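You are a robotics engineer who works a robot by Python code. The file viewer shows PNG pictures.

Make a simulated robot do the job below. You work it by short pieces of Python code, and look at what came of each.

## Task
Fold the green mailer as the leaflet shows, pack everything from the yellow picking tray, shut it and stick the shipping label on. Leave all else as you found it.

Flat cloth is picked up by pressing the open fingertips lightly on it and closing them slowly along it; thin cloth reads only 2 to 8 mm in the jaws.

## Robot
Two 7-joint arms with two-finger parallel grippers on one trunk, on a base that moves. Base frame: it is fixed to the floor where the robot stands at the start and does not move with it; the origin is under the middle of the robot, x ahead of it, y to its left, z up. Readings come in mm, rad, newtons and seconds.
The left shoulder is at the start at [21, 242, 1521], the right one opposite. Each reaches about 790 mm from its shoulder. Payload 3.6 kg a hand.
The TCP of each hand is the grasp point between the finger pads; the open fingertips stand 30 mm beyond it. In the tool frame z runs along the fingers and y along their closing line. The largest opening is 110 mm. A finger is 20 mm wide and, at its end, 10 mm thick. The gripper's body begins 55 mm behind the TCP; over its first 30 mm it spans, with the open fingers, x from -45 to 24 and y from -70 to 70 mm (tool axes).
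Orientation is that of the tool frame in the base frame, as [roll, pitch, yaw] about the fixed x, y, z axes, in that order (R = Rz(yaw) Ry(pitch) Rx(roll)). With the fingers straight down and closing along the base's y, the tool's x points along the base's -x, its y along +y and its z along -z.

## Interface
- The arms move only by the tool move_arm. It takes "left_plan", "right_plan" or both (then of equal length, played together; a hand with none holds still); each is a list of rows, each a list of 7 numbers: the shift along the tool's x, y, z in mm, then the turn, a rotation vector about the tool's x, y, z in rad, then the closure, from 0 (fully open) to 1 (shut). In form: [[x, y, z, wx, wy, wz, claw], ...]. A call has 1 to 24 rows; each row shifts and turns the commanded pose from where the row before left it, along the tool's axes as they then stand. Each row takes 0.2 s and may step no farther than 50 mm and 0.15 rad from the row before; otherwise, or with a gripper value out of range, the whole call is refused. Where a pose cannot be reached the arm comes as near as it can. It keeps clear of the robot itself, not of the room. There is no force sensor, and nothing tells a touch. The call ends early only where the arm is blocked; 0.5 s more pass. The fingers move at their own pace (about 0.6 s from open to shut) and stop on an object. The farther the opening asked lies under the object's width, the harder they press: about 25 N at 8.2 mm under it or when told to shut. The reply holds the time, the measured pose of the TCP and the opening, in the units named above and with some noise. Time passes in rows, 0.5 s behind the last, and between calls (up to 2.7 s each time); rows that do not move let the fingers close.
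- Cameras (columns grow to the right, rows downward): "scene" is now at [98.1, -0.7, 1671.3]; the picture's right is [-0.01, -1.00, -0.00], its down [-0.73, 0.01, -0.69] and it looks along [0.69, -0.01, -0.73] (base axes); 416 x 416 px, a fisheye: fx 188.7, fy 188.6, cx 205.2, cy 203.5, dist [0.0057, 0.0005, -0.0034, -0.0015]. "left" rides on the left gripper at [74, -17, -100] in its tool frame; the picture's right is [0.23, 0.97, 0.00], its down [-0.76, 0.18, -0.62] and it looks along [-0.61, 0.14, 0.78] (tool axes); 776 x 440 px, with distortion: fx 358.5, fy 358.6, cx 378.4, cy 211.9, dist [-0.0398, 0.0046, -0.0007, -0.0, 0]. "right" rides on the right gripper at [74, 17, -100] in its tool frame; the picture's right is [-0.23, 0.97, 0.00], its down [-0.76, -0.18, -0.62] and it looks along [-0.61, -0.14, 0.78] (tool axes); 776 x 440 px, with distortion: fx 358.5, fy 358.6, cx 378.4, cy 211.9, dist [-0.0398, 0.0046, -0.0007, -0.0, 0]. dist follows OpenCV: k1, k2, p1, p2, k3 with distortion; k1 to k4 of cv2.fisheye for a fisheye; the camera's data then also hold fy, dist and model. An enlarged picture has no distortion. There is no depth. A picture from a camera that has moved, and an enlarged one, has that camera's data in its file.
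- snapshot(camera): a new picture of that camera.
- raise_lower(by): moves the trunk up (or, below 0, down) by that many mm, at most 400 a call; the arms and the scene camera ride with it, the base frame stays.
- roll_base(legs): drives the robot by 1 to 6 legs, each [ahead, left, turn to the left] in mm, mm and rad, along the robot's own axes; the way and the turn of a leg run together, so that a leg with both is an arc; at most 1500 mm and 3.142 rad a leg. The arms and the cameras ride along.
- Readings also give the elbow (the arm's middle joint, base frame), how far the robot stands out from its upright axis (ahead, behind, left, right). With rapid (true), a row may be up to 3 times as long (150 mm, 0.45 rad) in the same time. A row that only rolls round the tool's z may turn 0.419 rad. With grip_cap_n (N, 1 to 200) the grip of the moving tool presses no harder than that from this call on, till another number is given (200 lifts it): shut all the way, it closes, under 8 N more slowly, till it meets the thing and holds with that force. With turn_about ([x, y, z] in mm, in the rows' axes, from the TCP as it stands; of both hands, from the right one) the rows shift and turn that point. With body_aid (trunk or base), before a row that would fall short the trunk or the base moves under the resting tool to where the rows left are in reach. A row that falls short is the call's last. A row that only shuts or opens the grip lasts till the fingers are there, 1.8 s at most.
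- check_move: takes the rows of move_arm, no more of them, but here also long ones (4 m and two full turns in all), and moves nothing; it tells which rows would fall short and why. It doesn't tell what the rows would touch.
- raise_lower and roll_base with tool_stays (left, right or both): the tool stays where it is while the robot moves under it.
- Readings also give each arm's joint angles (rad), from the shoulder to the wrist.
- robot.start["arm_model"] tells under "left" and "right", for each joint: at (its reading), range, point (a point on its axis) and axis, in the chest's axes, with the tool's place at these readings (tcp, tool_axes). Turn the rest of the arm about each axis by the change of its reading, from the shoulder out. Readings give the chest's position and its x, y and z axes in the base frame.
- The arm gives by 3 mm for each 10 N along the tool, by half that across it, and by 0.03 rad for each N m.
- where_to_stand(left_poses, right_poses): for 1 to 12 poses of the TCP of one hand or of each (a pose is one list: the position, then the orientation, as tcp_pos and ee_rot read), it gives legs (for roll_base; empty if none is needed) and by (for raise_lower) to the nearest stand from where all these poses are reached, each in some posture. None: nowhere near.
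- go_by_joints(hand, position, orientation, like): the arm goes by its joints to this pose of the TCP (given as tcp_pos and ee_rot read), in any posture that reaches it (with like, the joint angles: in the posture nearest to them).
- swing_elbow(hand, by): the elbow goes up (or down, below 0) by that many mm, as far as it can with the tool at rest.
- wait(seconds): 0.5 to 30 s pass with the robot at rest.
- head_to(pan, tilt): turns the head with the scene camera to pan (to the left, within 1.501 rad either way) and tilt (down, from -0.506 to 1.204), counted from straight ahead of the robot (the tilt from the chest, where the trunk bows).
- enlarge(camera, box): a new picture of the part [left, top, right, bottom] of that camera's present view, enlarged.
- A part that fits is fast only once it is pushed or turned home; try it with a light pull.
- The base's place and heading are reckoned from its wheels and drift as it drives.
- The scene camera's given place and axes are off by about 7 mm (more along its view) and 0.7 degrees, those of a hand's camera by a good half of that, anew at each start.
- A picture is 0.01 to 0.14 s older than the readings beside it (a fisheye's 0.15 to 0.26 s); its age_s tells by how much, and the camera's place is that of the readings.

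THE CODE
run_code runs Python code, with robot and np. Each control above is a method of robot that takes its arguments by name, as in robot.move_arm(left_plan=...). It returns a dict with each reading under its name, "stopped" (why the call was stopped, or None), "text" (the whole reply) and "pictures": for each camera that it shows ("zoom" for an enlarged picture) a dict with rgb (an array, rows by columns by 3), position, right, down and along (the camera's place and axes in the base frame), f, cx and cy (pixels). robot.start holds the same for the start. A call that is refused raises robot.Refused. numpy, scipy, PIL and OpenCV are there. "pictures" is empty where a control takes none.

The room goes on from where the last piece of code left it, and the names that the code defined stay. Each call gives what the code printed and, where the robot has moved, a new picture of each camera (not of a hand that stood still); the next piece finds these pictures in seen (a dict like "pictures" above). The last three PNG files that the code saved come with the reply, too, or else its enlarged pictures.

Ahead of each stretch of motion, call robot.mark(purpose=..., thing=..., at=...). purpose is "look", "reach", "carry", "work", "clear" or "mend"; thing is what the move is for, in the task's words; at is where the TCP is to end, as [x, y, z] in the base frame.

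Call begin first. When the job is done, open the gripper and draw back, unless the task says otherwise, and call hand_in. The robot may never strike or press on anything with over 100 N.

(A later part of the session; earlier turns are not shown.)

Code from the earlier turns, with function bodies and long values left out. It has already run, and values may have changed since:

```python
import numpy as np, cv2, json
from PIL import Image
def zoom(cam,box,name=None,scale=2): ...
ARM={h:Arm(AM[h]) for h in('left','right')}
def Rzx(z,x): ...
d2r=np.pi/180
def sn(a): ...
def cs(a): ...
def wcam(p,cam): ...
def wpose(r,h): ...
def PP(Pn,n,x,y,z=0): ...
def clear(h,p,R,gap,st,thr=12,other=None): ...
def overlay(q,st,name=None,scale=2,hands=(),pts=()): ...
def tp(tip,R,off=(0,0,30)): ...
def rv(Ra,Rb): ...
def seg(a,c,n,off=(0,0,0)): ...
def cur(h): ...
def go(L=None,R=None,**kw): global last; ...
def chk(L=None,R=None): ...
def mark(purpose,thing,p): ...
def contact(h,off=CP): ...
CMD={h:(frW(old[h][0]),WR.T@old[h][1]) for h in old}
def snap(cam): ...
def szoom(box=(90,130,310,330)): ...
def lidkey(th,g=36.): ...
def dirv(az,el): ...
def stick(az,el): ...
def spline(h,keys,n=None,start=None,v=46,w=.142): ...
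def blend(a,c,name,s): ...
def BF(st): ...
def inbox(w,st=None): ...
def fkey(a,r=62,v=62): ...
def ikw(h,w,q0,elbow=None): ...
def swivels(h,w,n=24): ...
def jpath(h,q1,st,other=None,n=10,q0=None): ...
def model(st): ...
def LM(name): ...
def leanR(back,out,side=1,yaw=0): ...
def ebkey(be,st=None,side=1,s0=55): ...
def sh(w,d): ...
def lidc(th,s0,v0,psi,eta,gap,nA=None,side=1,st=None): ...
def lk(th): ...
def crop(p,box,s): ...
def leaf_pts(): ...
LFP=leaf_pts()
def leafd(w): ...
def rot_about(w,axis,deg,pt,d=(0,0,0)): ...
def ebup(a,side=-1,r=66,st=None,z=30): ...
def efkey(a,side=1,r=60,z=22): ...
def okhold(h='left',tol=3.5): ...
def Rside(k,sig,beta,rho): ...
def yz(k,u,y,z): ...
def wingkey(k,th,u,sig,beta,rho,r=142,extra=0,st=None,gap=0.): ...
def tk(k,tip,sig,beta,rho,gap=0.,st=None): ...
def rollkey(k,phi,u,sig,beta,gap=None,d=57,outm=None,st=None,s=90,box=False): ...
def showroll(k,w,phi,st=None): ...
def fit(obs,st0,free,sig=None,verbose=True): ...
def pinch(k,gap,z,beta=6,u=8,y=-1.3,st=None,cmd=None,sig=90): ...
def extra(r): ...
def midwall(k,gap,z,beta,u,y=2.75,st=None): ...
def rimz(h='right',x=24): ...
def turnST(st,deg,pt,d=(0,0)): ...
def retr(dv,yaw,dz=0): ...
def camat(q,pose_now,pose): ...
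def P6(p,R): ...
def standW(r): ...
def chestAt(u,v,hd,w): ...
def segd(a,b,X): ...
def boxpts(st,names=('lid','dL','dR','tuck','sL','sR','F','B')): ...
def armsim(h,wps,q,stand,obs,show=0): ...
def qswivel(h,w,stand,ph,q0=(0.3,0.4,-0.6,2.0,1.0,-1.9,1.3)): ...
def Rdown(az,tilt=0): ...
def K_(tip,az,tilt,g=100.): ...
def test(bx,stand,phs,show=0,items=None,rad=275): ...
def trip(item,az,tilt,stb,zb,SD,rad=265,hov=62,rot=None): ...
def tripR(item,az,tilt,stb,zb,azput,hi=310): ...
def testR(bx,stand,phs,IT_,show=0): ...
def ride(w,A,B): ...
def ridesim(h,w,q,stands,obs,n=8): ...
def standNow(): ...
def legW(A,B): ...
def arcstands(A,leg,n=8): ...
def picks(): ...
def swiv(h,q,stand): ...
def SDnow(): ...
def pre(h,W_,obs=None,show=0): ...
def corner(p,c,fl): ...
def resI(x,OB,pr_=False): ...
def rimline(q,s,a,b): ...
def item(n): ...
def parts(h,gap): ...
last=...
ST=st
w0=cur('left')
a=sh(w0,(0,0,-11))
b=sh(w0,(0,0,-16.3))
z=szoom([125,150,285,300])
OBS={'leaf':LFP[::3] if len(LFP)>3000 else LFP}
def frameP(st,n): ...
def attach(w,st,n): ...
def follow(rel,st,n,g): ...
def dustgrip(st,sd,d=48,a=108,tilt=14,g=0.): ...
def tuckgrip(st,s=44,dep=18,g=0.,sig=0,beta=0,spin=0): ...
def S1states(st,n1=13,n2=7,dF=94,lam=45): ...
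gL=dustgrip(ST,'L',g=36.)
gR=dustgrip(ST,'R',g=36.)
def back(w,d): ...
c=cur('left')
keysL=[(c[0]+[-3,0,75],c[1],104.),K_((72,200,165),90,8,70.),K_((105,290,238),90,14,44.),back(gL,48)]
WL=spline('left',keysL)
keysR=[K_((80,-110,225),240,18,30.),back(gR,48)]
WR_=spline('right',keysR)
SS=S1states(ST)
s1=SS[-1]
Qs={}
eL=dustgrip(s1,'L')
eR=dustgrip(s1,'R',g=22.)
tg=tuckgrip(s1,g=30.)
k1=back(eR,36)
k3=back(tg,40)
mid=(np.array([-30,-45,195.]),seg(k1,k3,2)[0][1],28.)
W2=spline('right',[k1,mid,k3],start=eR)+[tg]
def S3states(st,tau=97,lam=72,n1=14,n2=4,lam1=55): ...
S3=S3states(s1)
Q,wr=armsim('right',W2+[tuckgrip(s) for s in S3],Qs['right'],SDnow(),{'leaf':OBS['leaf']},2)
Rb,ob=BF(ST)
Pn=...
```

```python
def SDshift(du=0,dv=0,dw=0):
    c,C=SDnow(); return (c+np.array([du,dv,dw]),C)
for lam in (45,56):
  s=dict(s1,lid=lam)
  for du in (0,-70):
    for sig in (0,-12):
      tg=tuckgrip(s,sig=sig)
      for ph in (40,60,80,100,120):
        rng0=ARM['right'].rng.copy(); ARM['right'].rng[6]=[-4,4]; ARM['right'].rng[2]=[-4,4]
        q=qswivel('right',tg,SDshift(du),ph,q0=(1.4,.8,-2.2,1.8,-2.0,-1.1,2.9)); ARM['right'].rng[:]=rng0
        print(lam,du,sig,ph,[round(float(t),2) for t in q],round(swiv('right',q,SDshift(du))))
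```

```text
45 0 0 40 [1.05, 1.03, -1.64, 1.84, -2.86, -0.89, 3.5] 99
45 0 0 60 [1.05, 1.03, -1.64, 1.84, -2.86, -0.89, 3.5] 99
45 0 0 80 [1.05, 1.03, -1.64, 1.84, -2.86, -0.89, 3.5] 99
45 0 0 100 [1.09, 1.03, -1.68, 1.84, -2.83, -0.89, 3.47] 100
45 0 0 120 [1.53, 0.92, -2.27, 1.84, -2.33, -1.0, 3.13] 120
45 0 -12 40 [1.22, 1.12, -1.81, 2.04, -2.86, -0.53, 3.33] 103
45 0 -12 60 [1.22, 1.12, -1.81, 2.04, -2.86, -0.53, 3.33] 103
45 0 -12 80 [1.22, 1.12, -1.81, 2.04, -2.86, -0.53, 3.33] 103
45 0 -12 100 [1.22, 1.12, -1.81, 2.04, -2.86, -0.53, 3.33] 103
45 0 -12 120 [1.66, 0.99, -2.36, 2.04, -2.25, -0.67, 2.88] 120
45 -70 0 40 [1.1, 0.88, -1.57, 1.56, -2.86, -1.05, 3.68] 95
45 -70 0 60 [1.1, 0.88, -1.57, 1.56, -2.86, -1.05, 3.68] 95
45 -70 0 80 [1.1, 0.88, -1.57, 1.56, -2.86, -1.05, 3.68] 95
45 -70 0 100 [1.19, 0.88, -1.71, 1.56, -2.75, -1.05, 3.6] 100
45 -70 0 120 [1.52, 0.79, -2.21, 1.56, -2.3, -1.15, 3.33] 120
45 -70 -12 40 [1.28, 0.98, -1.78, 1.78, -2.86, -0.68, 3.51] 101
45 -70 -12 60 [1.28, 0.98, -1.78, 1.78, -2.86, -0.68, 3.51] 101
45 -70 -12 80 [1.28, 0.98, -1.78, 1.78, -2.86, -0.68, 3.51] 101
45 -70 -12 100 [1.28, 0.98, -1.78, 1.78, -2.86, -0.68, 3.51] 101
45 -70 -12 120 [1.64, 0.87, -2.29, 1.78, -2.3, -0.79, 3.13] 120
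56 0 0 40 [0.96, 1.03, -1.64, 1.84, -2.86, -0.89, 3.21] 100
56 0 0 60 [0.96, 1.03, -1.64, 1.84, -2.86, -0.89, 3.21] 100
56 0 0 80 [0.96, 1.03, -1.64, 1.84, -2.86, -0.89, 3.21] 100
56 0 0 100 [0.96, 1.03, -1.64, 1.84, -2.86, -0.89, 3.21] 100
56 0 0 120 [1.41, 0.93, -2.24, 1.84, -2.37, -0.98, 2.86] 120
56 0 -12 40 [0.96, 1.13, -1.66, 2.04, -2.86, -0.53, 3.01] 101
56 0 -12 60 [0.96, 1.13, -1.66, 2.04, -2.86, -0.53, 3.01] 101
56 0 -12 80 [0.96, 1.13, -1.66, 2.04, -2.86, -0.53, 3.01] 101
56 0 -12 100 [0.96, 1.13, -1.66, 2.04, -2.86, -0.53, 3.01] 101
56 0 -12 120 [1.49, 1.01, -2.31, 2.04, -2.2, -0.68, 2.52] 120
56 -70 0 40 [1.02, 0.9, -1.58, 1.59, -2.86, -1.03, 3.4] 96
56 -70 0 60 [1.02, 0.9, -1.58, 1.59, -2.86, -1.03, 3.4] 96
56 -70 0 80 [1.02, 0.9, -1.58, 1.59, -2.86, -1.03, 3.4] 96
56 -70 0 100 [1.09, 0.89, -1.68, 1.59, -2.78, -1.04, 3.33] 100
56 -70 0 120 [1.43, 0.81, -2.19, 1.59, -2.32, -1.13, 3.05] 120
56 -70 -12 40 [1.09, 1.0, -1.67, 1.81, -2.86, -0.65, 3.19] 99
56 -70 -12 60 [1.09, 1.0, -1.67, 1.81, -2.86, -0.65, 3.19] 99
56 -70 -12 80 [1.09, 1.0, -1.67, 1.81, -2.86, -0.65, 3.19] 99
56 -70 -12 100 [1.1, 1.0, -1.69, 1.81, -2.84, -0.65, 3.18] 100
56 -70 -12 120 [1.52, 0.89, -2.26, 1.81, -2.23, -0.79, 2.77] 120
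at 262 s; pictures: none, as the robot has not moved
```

```python
SS=S1states(ST,n2=8,lam=55); s1=SS[-1]
for h,sd,Wp in(('left','L',WL),('right','R',WR_)):
    P_=Wp+[dustgrip(ST,sd)]+[dustgrip(s,sd) for s in SS]
    Q,wr=armsim(h,P_,np.array(last[h+'_joint angles']),SDnow(),{}); Qs[h]=Q[-1]; print(h,wr,[round(float(t),2) for t in Q[-1]])
eL=dustgrip(s1,'L'); eR=dustgrip(s1,'R',g=20.)
print(clear('left',*eL,s1,thr=25,other=('right',*eR)))
tg=tuckgrip(s1,g=30.)
k1=back(eR,35); k3=back(tg,36)
for f,mp in((.5,[-30,-55,160.]),(.35,[-25,-65,150.]),(.25,[-20,-70,150.])):
    mid=(np.array(mp),seg(k1,k3,20)[int(f*20)-1][1],26.)
    W2=spline('right',[k1,mid,k3],start=eR)+[tg]
    S3=S3states(s1,tau=95,lam=69,lam1=58)
    Q,wr=armsim('right',W2+[tuckgrip(s) for s in S3],Qs['right'],SDnow(),{'leaf':OBS['leaf'],'box':boxpts(s1)},0); print(len(W2),wr,[round(float(t),2) for t in Q[len(W2)-1]],[round(float(t),2) for t in Q[-1]])
    print([clear('right',*w,s1,thr=14,other=('left',*eL)) for w in W2])
chk(WL,WR_)
```

```text
left {'miss': (0, 31), 'q6': (21, 9), 'lim': (21, 28), 'reach': (111, 0)} [0.8, 0.58, -1.84, 2.13, 0.11, -2.08, 2.55]
right {'miss': (0, 32), 'q6': (12, 10), 'lim': (23, 29), 'reach': (119, 11)} [0.75, 0.57, -1.79, 2.12, 0.07, -2.05, 2.49]
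tip+/dL:-0 tip-/dL:0 fin+/dL:1 fin-/dL:1 tip+/rL:15 tip+/iL:15 tip+/sL:15 tip-/rL:17 tip-/iL:17 tip+/eFL:20 tip-/sL:21 boss/tuck:21 tip-/eFL:24
16 {'miss': (0, 33), 'q6': (25, 0), 'lim': (0, 6), 'reach': (119, 33), 'arm/leaf': (190, 14), 'hand/leaf': (191, 13), 'arm/box': (117, 0), 'hand/box': (-5, 16)} [1.6, 0.82, -2.51, 1.85, -2.09, -1.11, 2.74] [1.13, 0.76, -2.15, 1.47, -2.34, -1.18, 0.98]
['tip-/dR:13', '', '', '', '', '', '', '', '', '', '', '', '', '', '', '']
16 {'miss': (0, 33), 'q6': (25, 0), 'lim': (0, 6), 'reach': (119, 33), 'arm/leaf': (190, 14), 'hand/leaf': (190, 13), 'arm/box': (117, 0), 'hand/box': (-5, 16)} [1.6, 0.82, -2.51, 1.85, -2.09, -1.11, 2.74] [1.13, 0.76, -2.15, 1.47, -2.34, -1.18, 0.98]
['tip-/dR:13 tip+/dR:14', '', '', '', '', '', '', '', '', '', '', '', '', '', '', '']
16 {'miss': (0, 33), 'q6': (25, 0), 'lim': (0, 6), 'reach': (119, 33), 'arm/leaf': (190, 14), 'hand/leaf': (190, 13), 'arm/box': (117, 0), 'hand/box': (-5, 16)} [1.6, 0.82, -2.51, 1.85, -2.09, -1.11, 2.74] [1.13, 0.76, -2.15, 1.47, -2.34, -1.18, 0.98]
['tip-/dR:13 tip+/dR:13', '', '', '', '', '', '', '', '', '', '', '', '', '', '', '']
11 rows: every row is in reach
at 262 s; pictures: scene
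```

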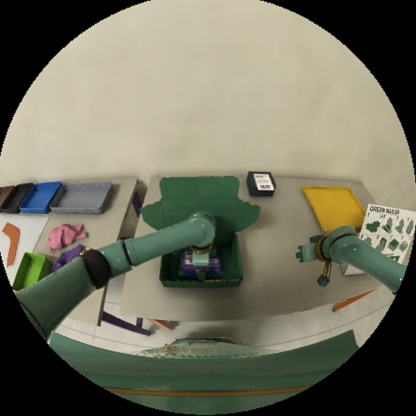

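```python
mark('reach',"the lid's two dust flaps of the green mailer",WL[-1][0])
r=go(L=WL,R=WR_)
z=szoom([125,150,285,300]); overlay(z,ST,'a.png',2.4)
cL=wcam(snap('left'),'left'); cR=wcam(snap('right'),'right'); overlay(cL,ST,'b.png',1.6); overlay(cR,ST,'c.png',1.6)
```

```text
t 265.6 stopped: None | []
 left: tcp [162.7 311.1 266.5] err [-1.  -0.1  0.5] rot [ 0. -2. -5.] gap 35.9 q [1.211, 0.597, -0.953, 1.51, 2.142, -2.173, 0.031] elbow [-56. 523. 372.]
 right: tcp [170.7 -54.  267.9] err [ 1.6 -2.9  1.9] rot [-2.  2.  2.] gap 35.5 q [1.175, 0.539, -0.866, 1.484, 2.149, -2.283, 0.075] elbow [ -44. -258.  360.]
at 266 s; pictures: scene, right, left, a.png, b.png, c.png
```

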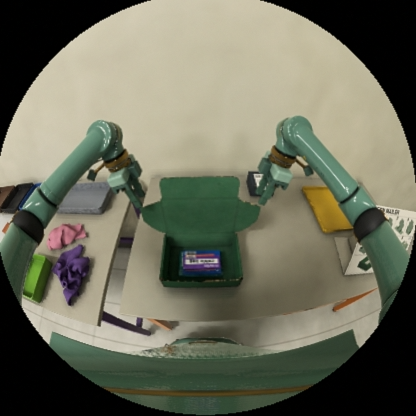

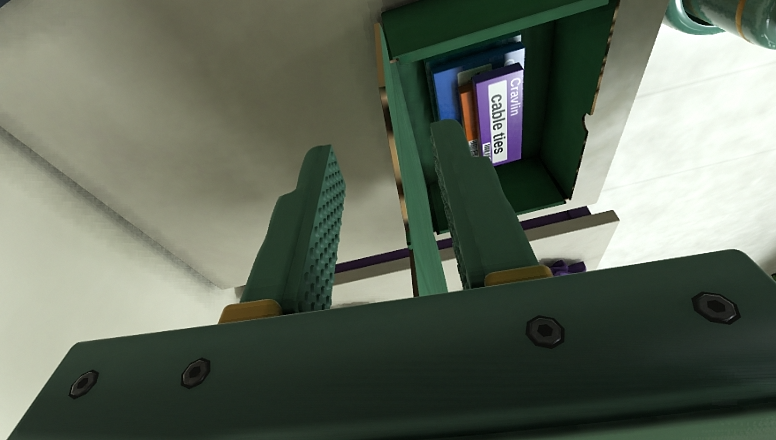

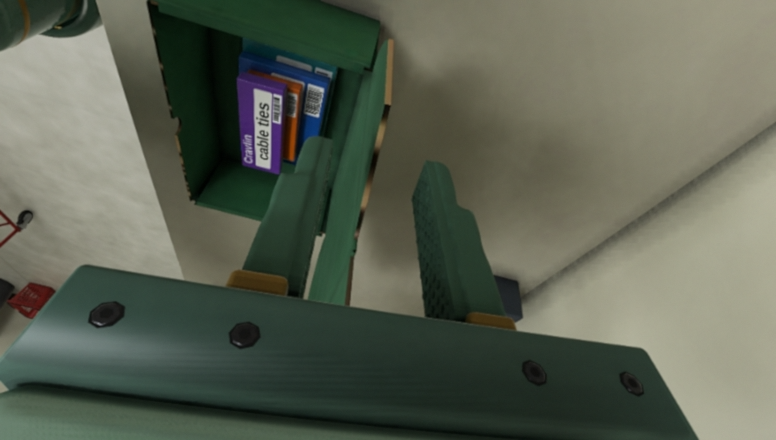

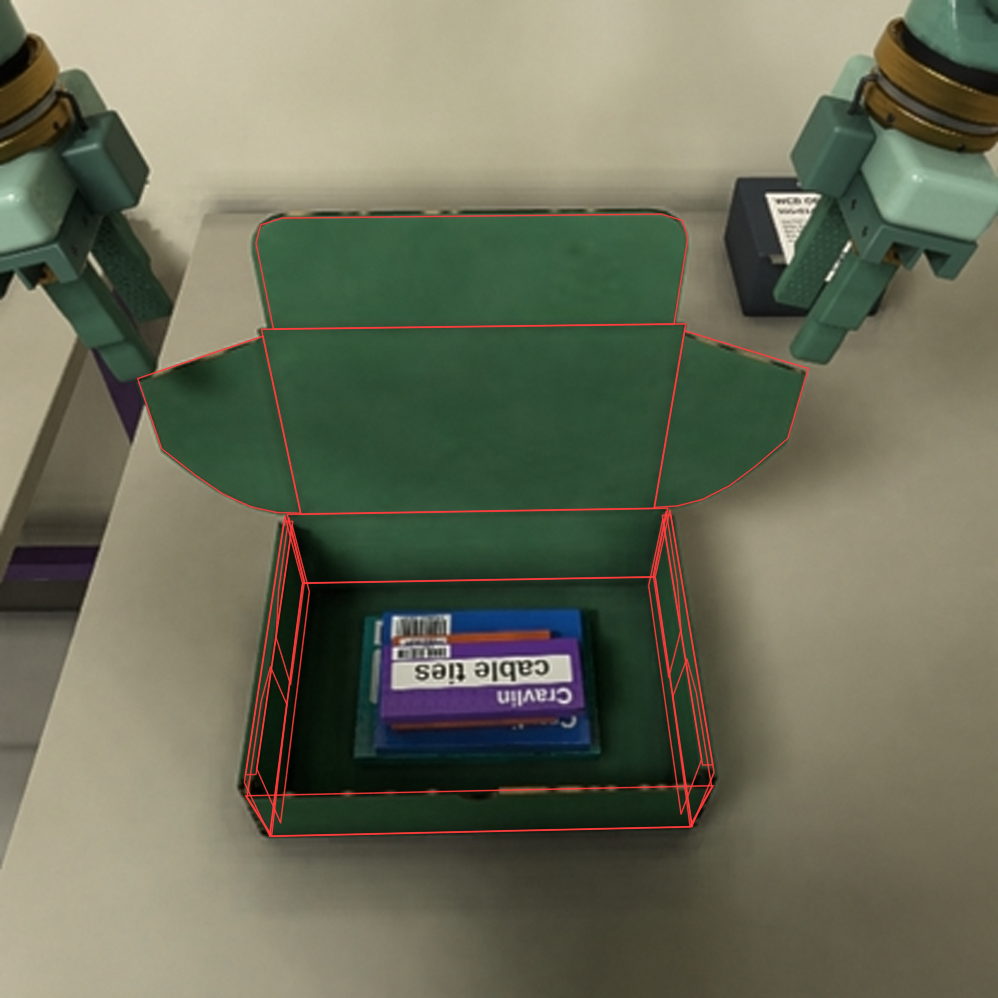

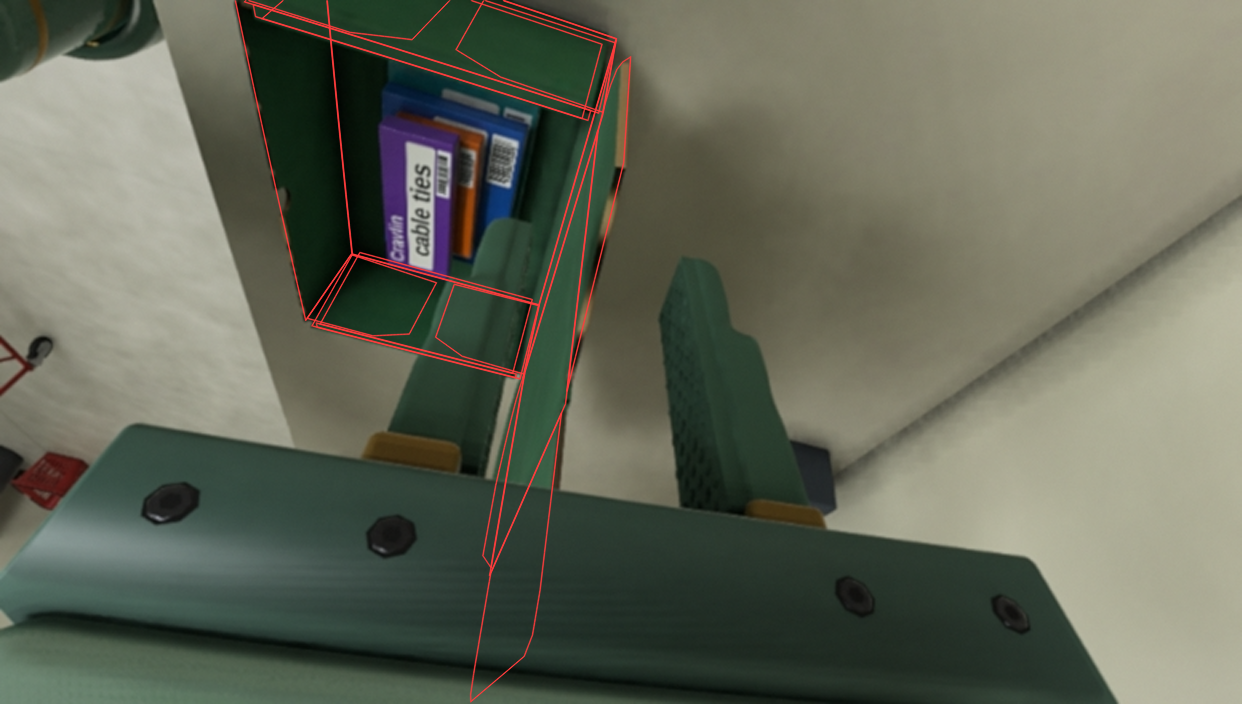

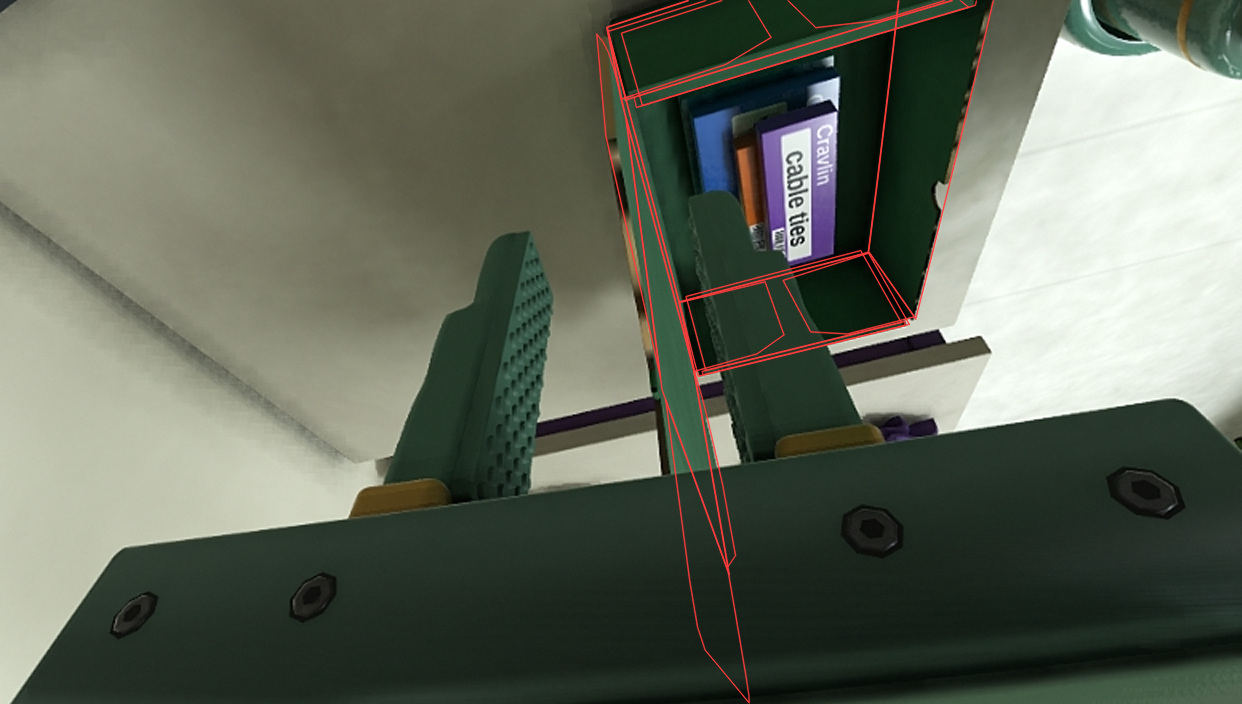

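```python
BI={'left':np.array([0.5,0.,0.]),'right':np.array([-1.,2.,-1.])}
def DG(s,sd,g=0.): return sh(dustgrip(s,sd,g=g),BI['left' if sd=='L' else 'right'])
mark('reach',"the lid's two dust flaps of the green mailer",DG(ST,'L')[0])
r=go(L=[back(DG(ST,'L',26.),20),DG(ST,'L',14.)],R=[back(DG(ST,'R',26.),20),DG(ST,'R',14.)])
for h,sd in(('left','L'),('right','R')): print(h,wpose(last,h)[0]-dustgrip(ST,sd)[0])
cL=wcam(snap('left'),'left'); cR=wcam(snap('right'),'right'); overlay(cL,ST,'b.png',1.6); overlay(cR,ST,'c.png',1.6)
```

```text
t 266.9 stopped: None | []
 left: tcp [162.  302.4 221.3] err [-0.2  2.7  1.8] rot [ 0. -2. -5.] gap 13.8 q [1.103, 0.557, -0.918, 1.496, 2.007, -2.112, -0.033] elbow [-63. 511. 346.]
 right: tcp [166.4 -40.5 220.4] err [ 0.8 -2.9  1.9] rot [-3.  3.  0.] gap 13.3 q [1.066, 0.497, -0.845, 1.477, 1.995, -2.201, 0.002] elbow [ -52. -249.  330.]
left [0.3 2.7 1.8]
right [-0.2 -0.9  0.9]
at 267 s; pictures: scene, right, left, b.png, c.png
```

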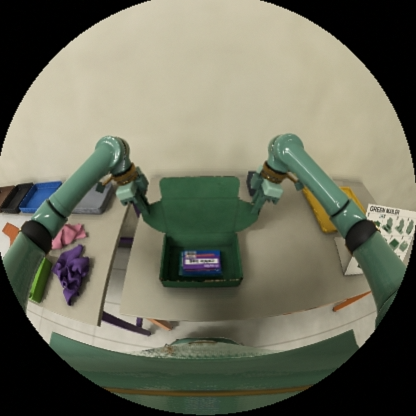

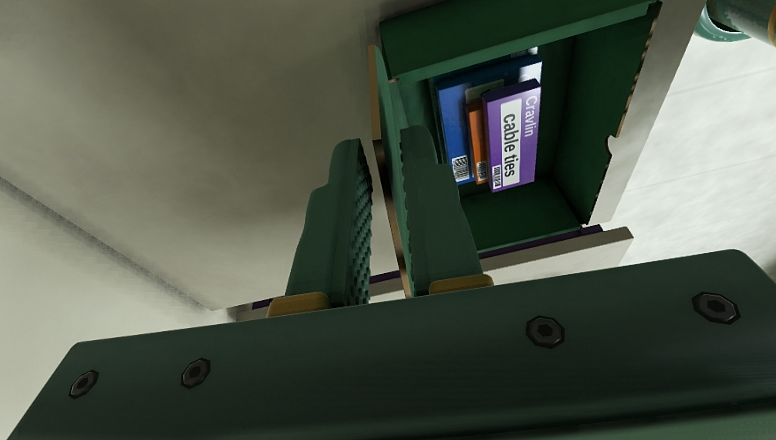

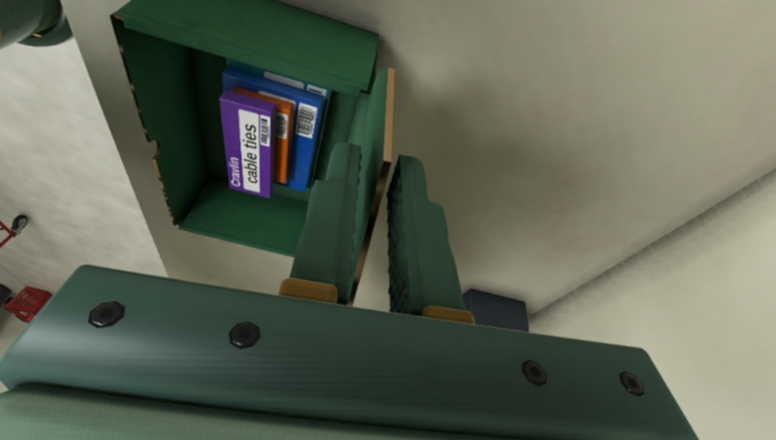

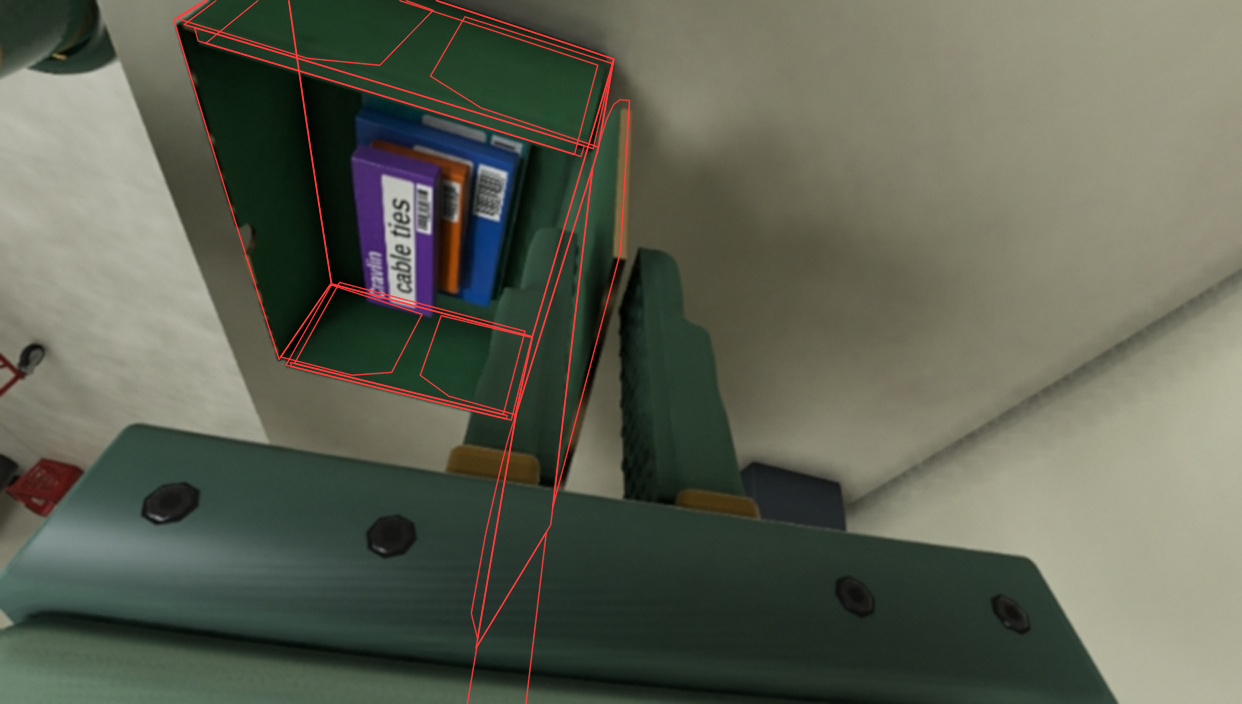

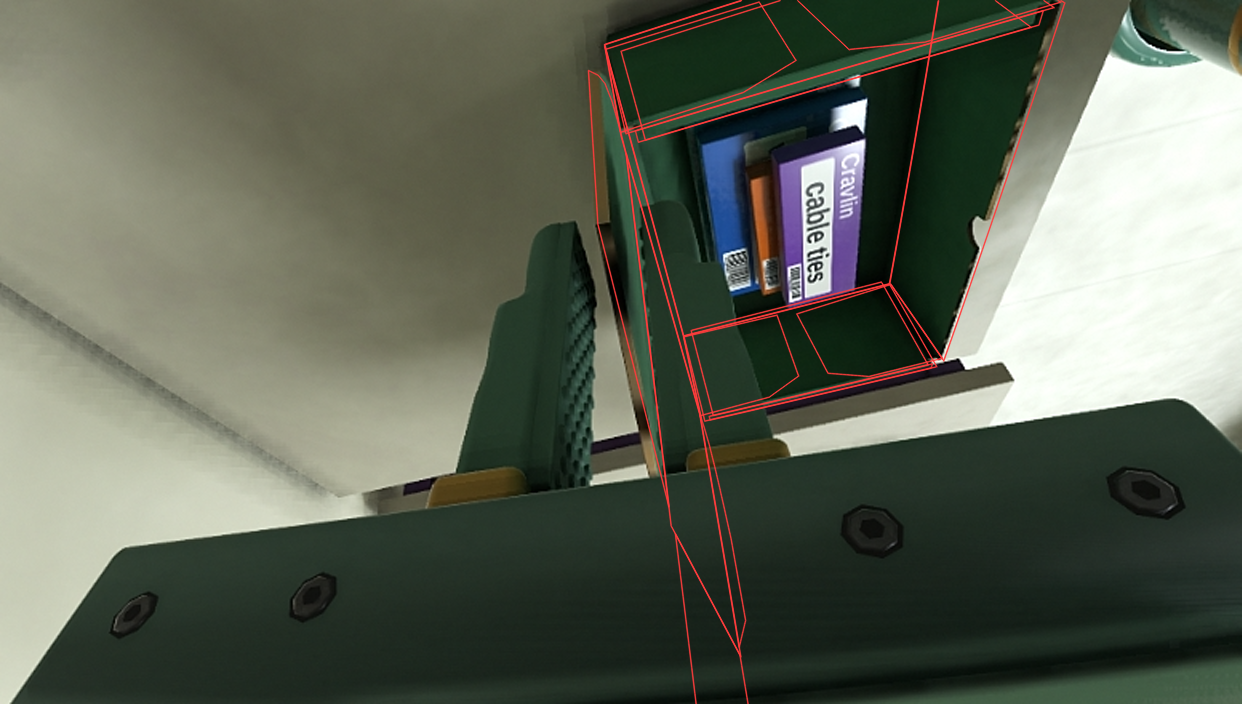

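```python
HS=(('left','L'),('right','R'))
REL={h:attach(wpose(last,h),ST,'d'+sd) for h,sd in HS}
for h,sd in HS:
    nom=attach(dustgrip(ST,sd),ST,'d'+sd); p=REL[h][0].copy(); p[2]=0; REL[h]=(p,nom[1]); print(h,p.round(1))
BI={h:CMD[h][0]-wpose(last,h)[0] for h,_ in HS}
def DF(s,h,g=0.): return sh(follow(REL[h],s,'dL' if h=='left' else 'dR',g),BI[h])
mark('work',"the lid's two dust flaps of the green mailer",DF(SS[12],'left')[0])
r=go(L=[(*CMD['left'],0.)],R=[(*CMD['right'],0.)],grip_cap_n=12)
A=SS[:8]; print(A[-1]['dL'])
r=go(L=[DF(s,'left') for s in A],R=[DF(s,'right') for s in A])
def look(st,box=[125,150,285,300],sc=1.6):
    global z,cL,cR
    z=szoom(box); overlay(z,st,'a.png',2.4)
    cL=wcam(snap('left'),'left'); cR=wcam(snap('right'),'right'); overlay(cL,st,'b.png',sc); overlay(cR,st,'c.png',sc)
look(A[-1])
```

```text
left [  58.  -138.9    0. ]
right [ 56.2 138.    0. ]
t 268.3 stopped: None | []
 left: tcp [162.3 302.6 221.6] err [0.2 3.  2.1] rot [ 1. -1. -5.] gap 2.0 q [1.105, 0.553, -0.92, 1.487, 2.009, -2.114, -0.035] elbow [-62. 511. 341.]
 right: tcp [167.8 -39.1 220.5] err [ 2.2 -1.5  2. ] rot [-0.  3. -2.] gap 2.4 q [1.052, 0.485, -0.819, 1.471, 1.991, -2.225, 0.01] elbow [ -52. -247.  328.]
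58.95573211969967
t 270.3 stopped: None | []
 left: tcp [114.9 273.8 223.7] err [-0.5  2.9  1.4] rot [ 4. -3.  1.] gap 2.1 q [1.134, 0.648, -1.11, 1.878, 1.791, -1.99, 1.199] elbow [-73. 533. 351.]
 right: tcp [119.5 -12.3 223.4] err [-0.3 -1.2  2.2] rot [ -6.  -9. -11.] gap 2.7 q [1.073, 0.585, -1.028, 1.862, 1.778, -2.089, 1.239] elbow [ -61. -270.  332.]
at 270 s; pictures: scene, right, left, a.png, b.png, c.png
```

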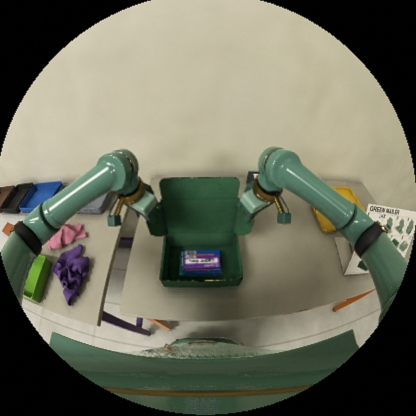

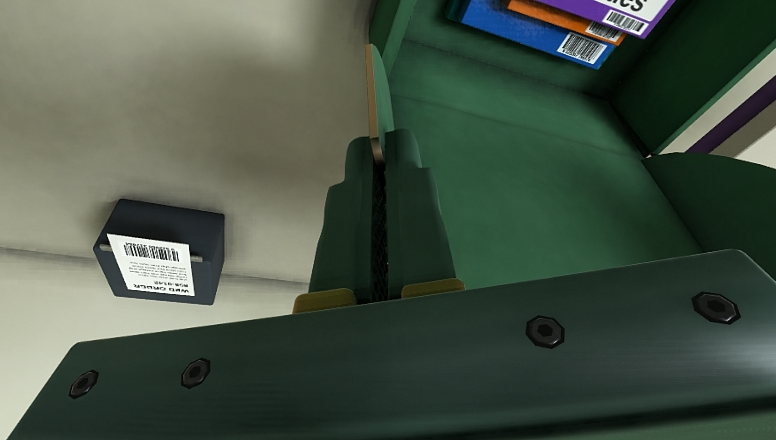

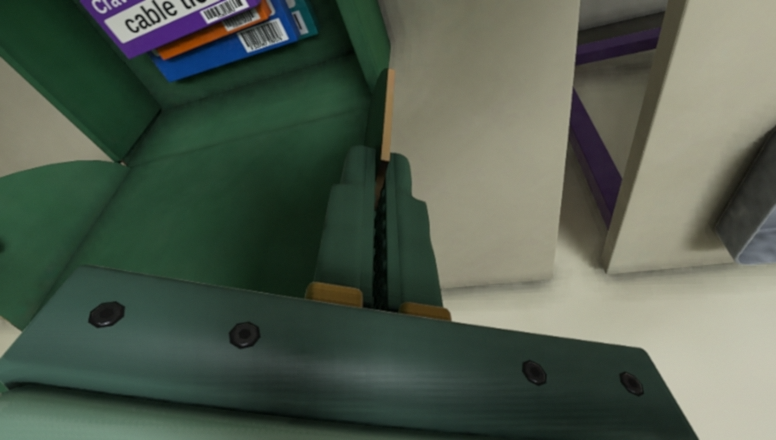

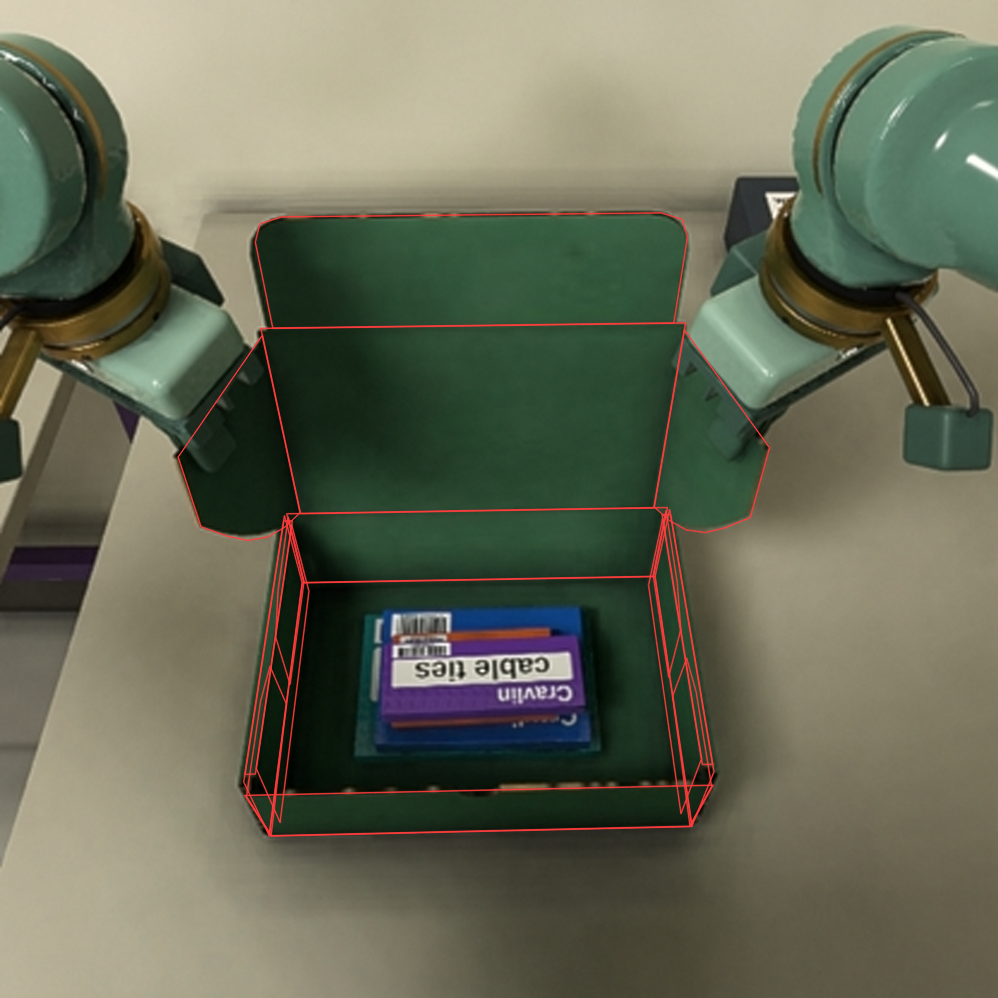

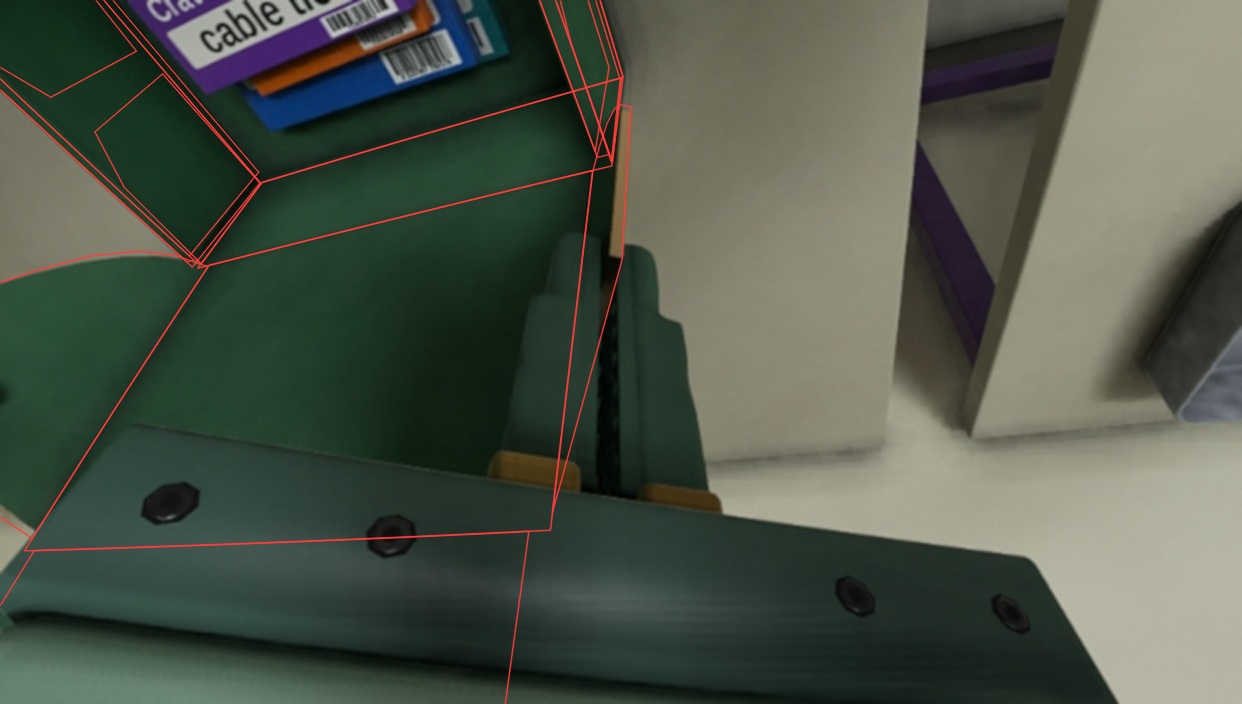

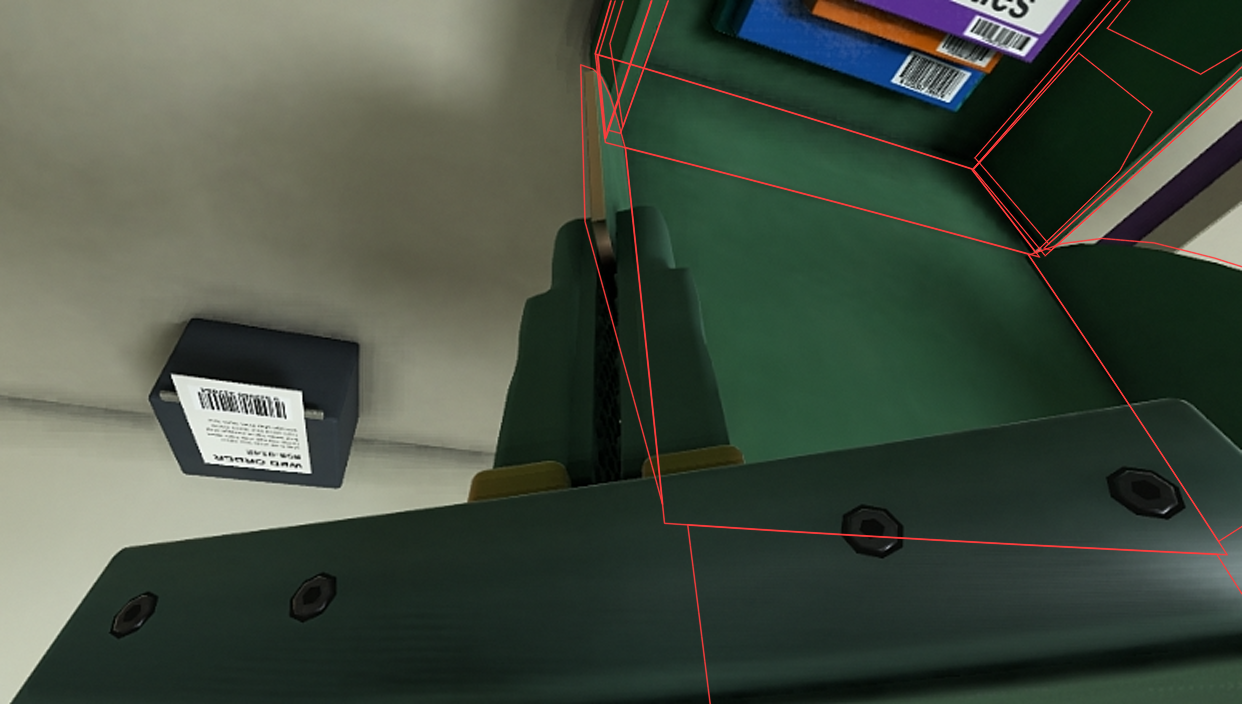

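```python
zdC=wcam(zoom('right',[80,185,240,315]),'right'); overlay(zdC,None,'d.png',1.6); print(zdC['rgb'].shape)
A=SS[8:13]
r=go(L=[DF(s,'left') for s in A],R=[DF(s,'right') for s in A])
z=szoom([125,150,285,300]); overlay(z,A[-1],'a.png',2.4)
zdD=wcam(zoom('right',[200,150,400,320]),'right')
cL=wcam(snap('left'),'left'); cR=wcam(snap('right'),'right')
Image.fromarray(np.vstack([overlay(cL,A[-1],None,1.4),overlay(cR,A[-1],None,1.4)])).save('b.png')
```

```text
(443, 776, 3)
t 271.7 stopped: None | []
 left: tcp [106.6 237.6 222.6] err [-1.1  0.7 -0.2] rot [ 8. -9. 10.] gap 2.6 q [1.265, 0.525, -1.304, 1.871, 1.792, -2.093, 2.046] elbow [-43. 496. 375.]
 right: tcp [110.7  22.1 222.9] err [-0.7  0.3  1.2] rot [ -4. -12.  -8.] gap 2.2 q [1.204, 0.48, -1.229, 1.85, 1.785, -2.178, 2.061] elbow [ -33. -240.  357.]
at 272 s; pictures: scene, right, left, d.png, a.png, b.png
```

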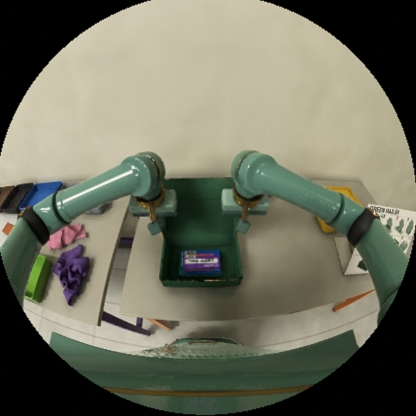

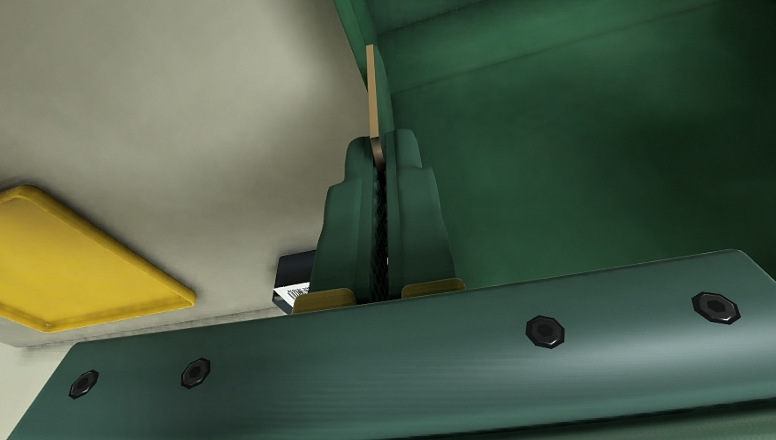

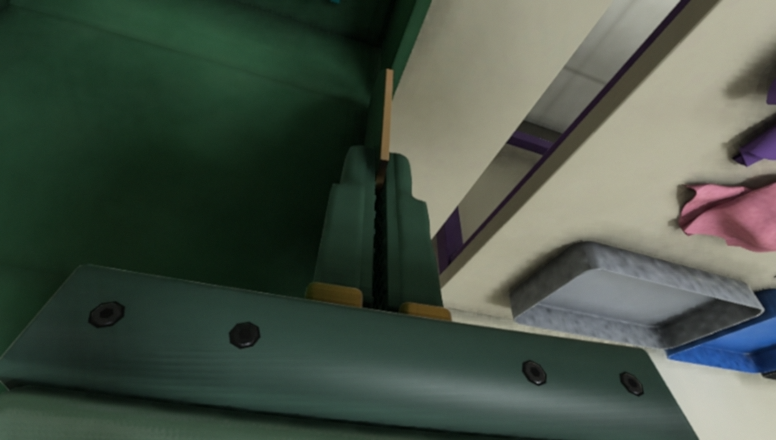

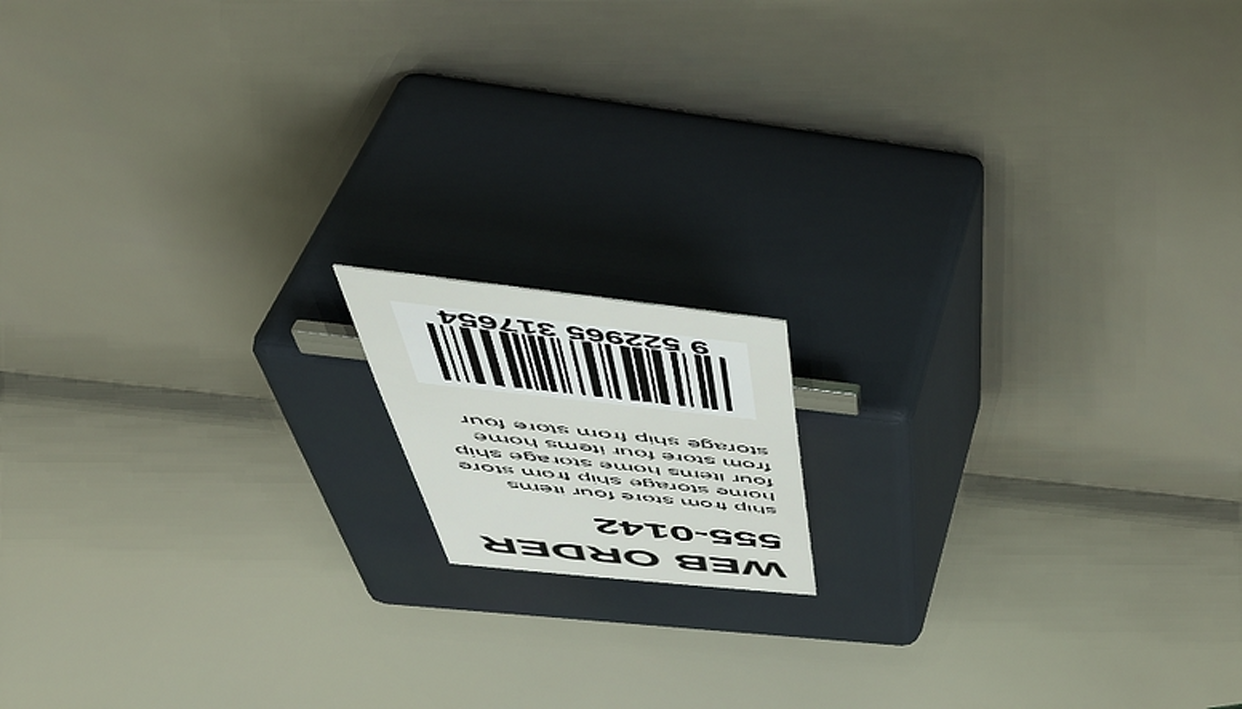

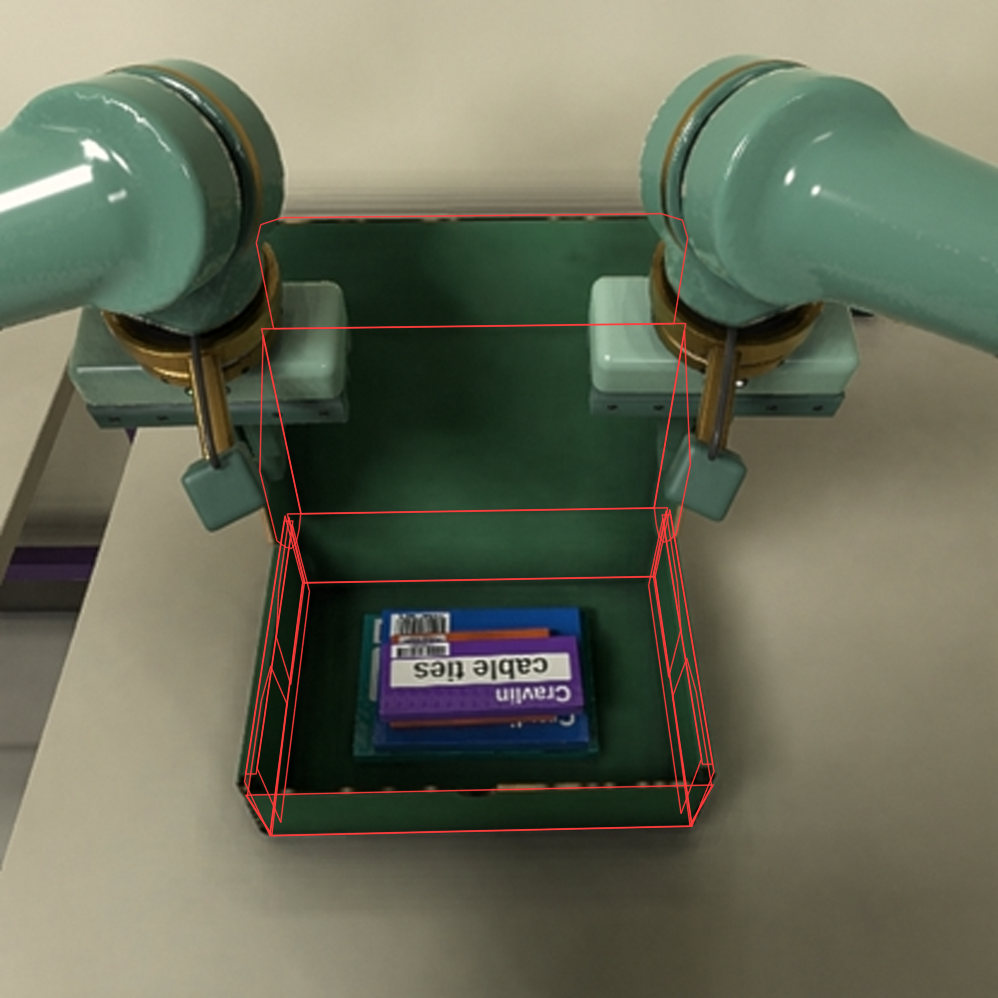

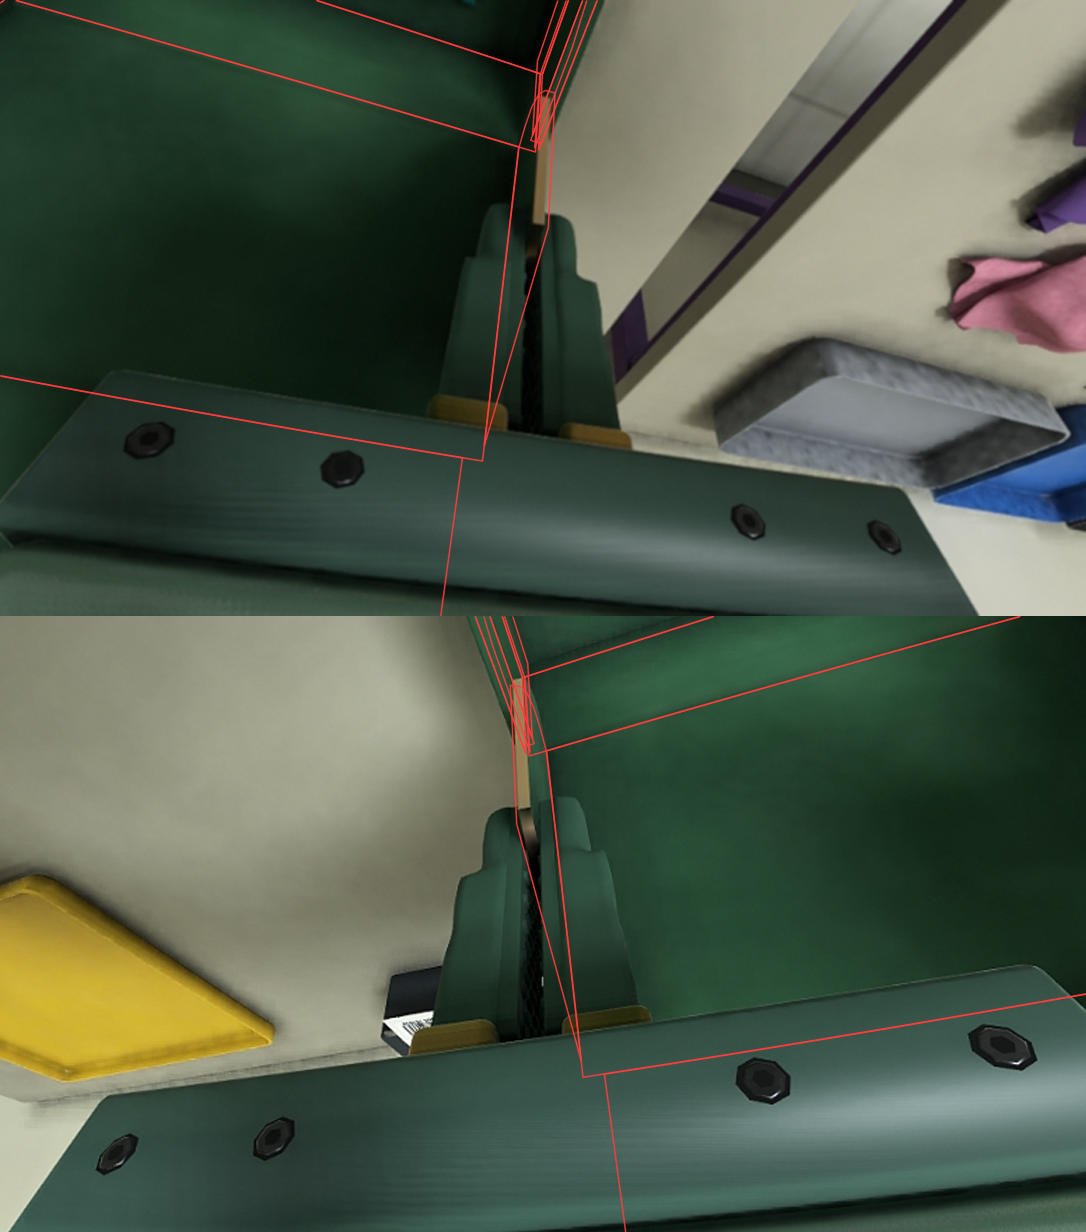

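```python
BI={'left':np.array([0.3,-1.2,-0.5]),'right':np.array([0.,1.0,-1.2])}
A=SS[13:17]; print(A[-1]['lid'])
mark('work',"the lid of the green mailer",DF(SS[-1],'left')[0])
r=go(L=[DF(s,'left') for s in A],R=[DF(s,'right') for s in A])
def look(st,box=[125,150,285,300],sc=1.4):
    global z,cL,cR
    z=szoom(box); overlay(z,st,'a.png',2.4)
    cL=wcam(snap('left'),'left'); cR=wcam(snap('right'),'right')
    Image.fromarray(np.vstack([overlay(cL,st,None,sc),overlay(cR,st,None,sc)])).save('b.png')
look(A[-1])
```

```text
26.5
t 273.0 stopped: None | []
 left: tcp [ 44.5 237.8 184.6] err [-1.6  0.1  1.4] rot [ 2. -4.  5.] gap 2.6 q [1.026, 0.614, -1.501, 2.293, 1.031, -2.124, 2.351] elbow [-87. 523. 318.]
 right: tcp [ 52.1  19.1 185.3] err [1.5 0.  2.8] rot [ -1. -10.  -6.] gap 2.4 q [0.942, 0.576, -1.408, 2.269, 1.011, -2.159, 2.29] elbow [ -88. -267.  294.]
at 273 s; pictures: scene, right, left, a.png, b.png
```

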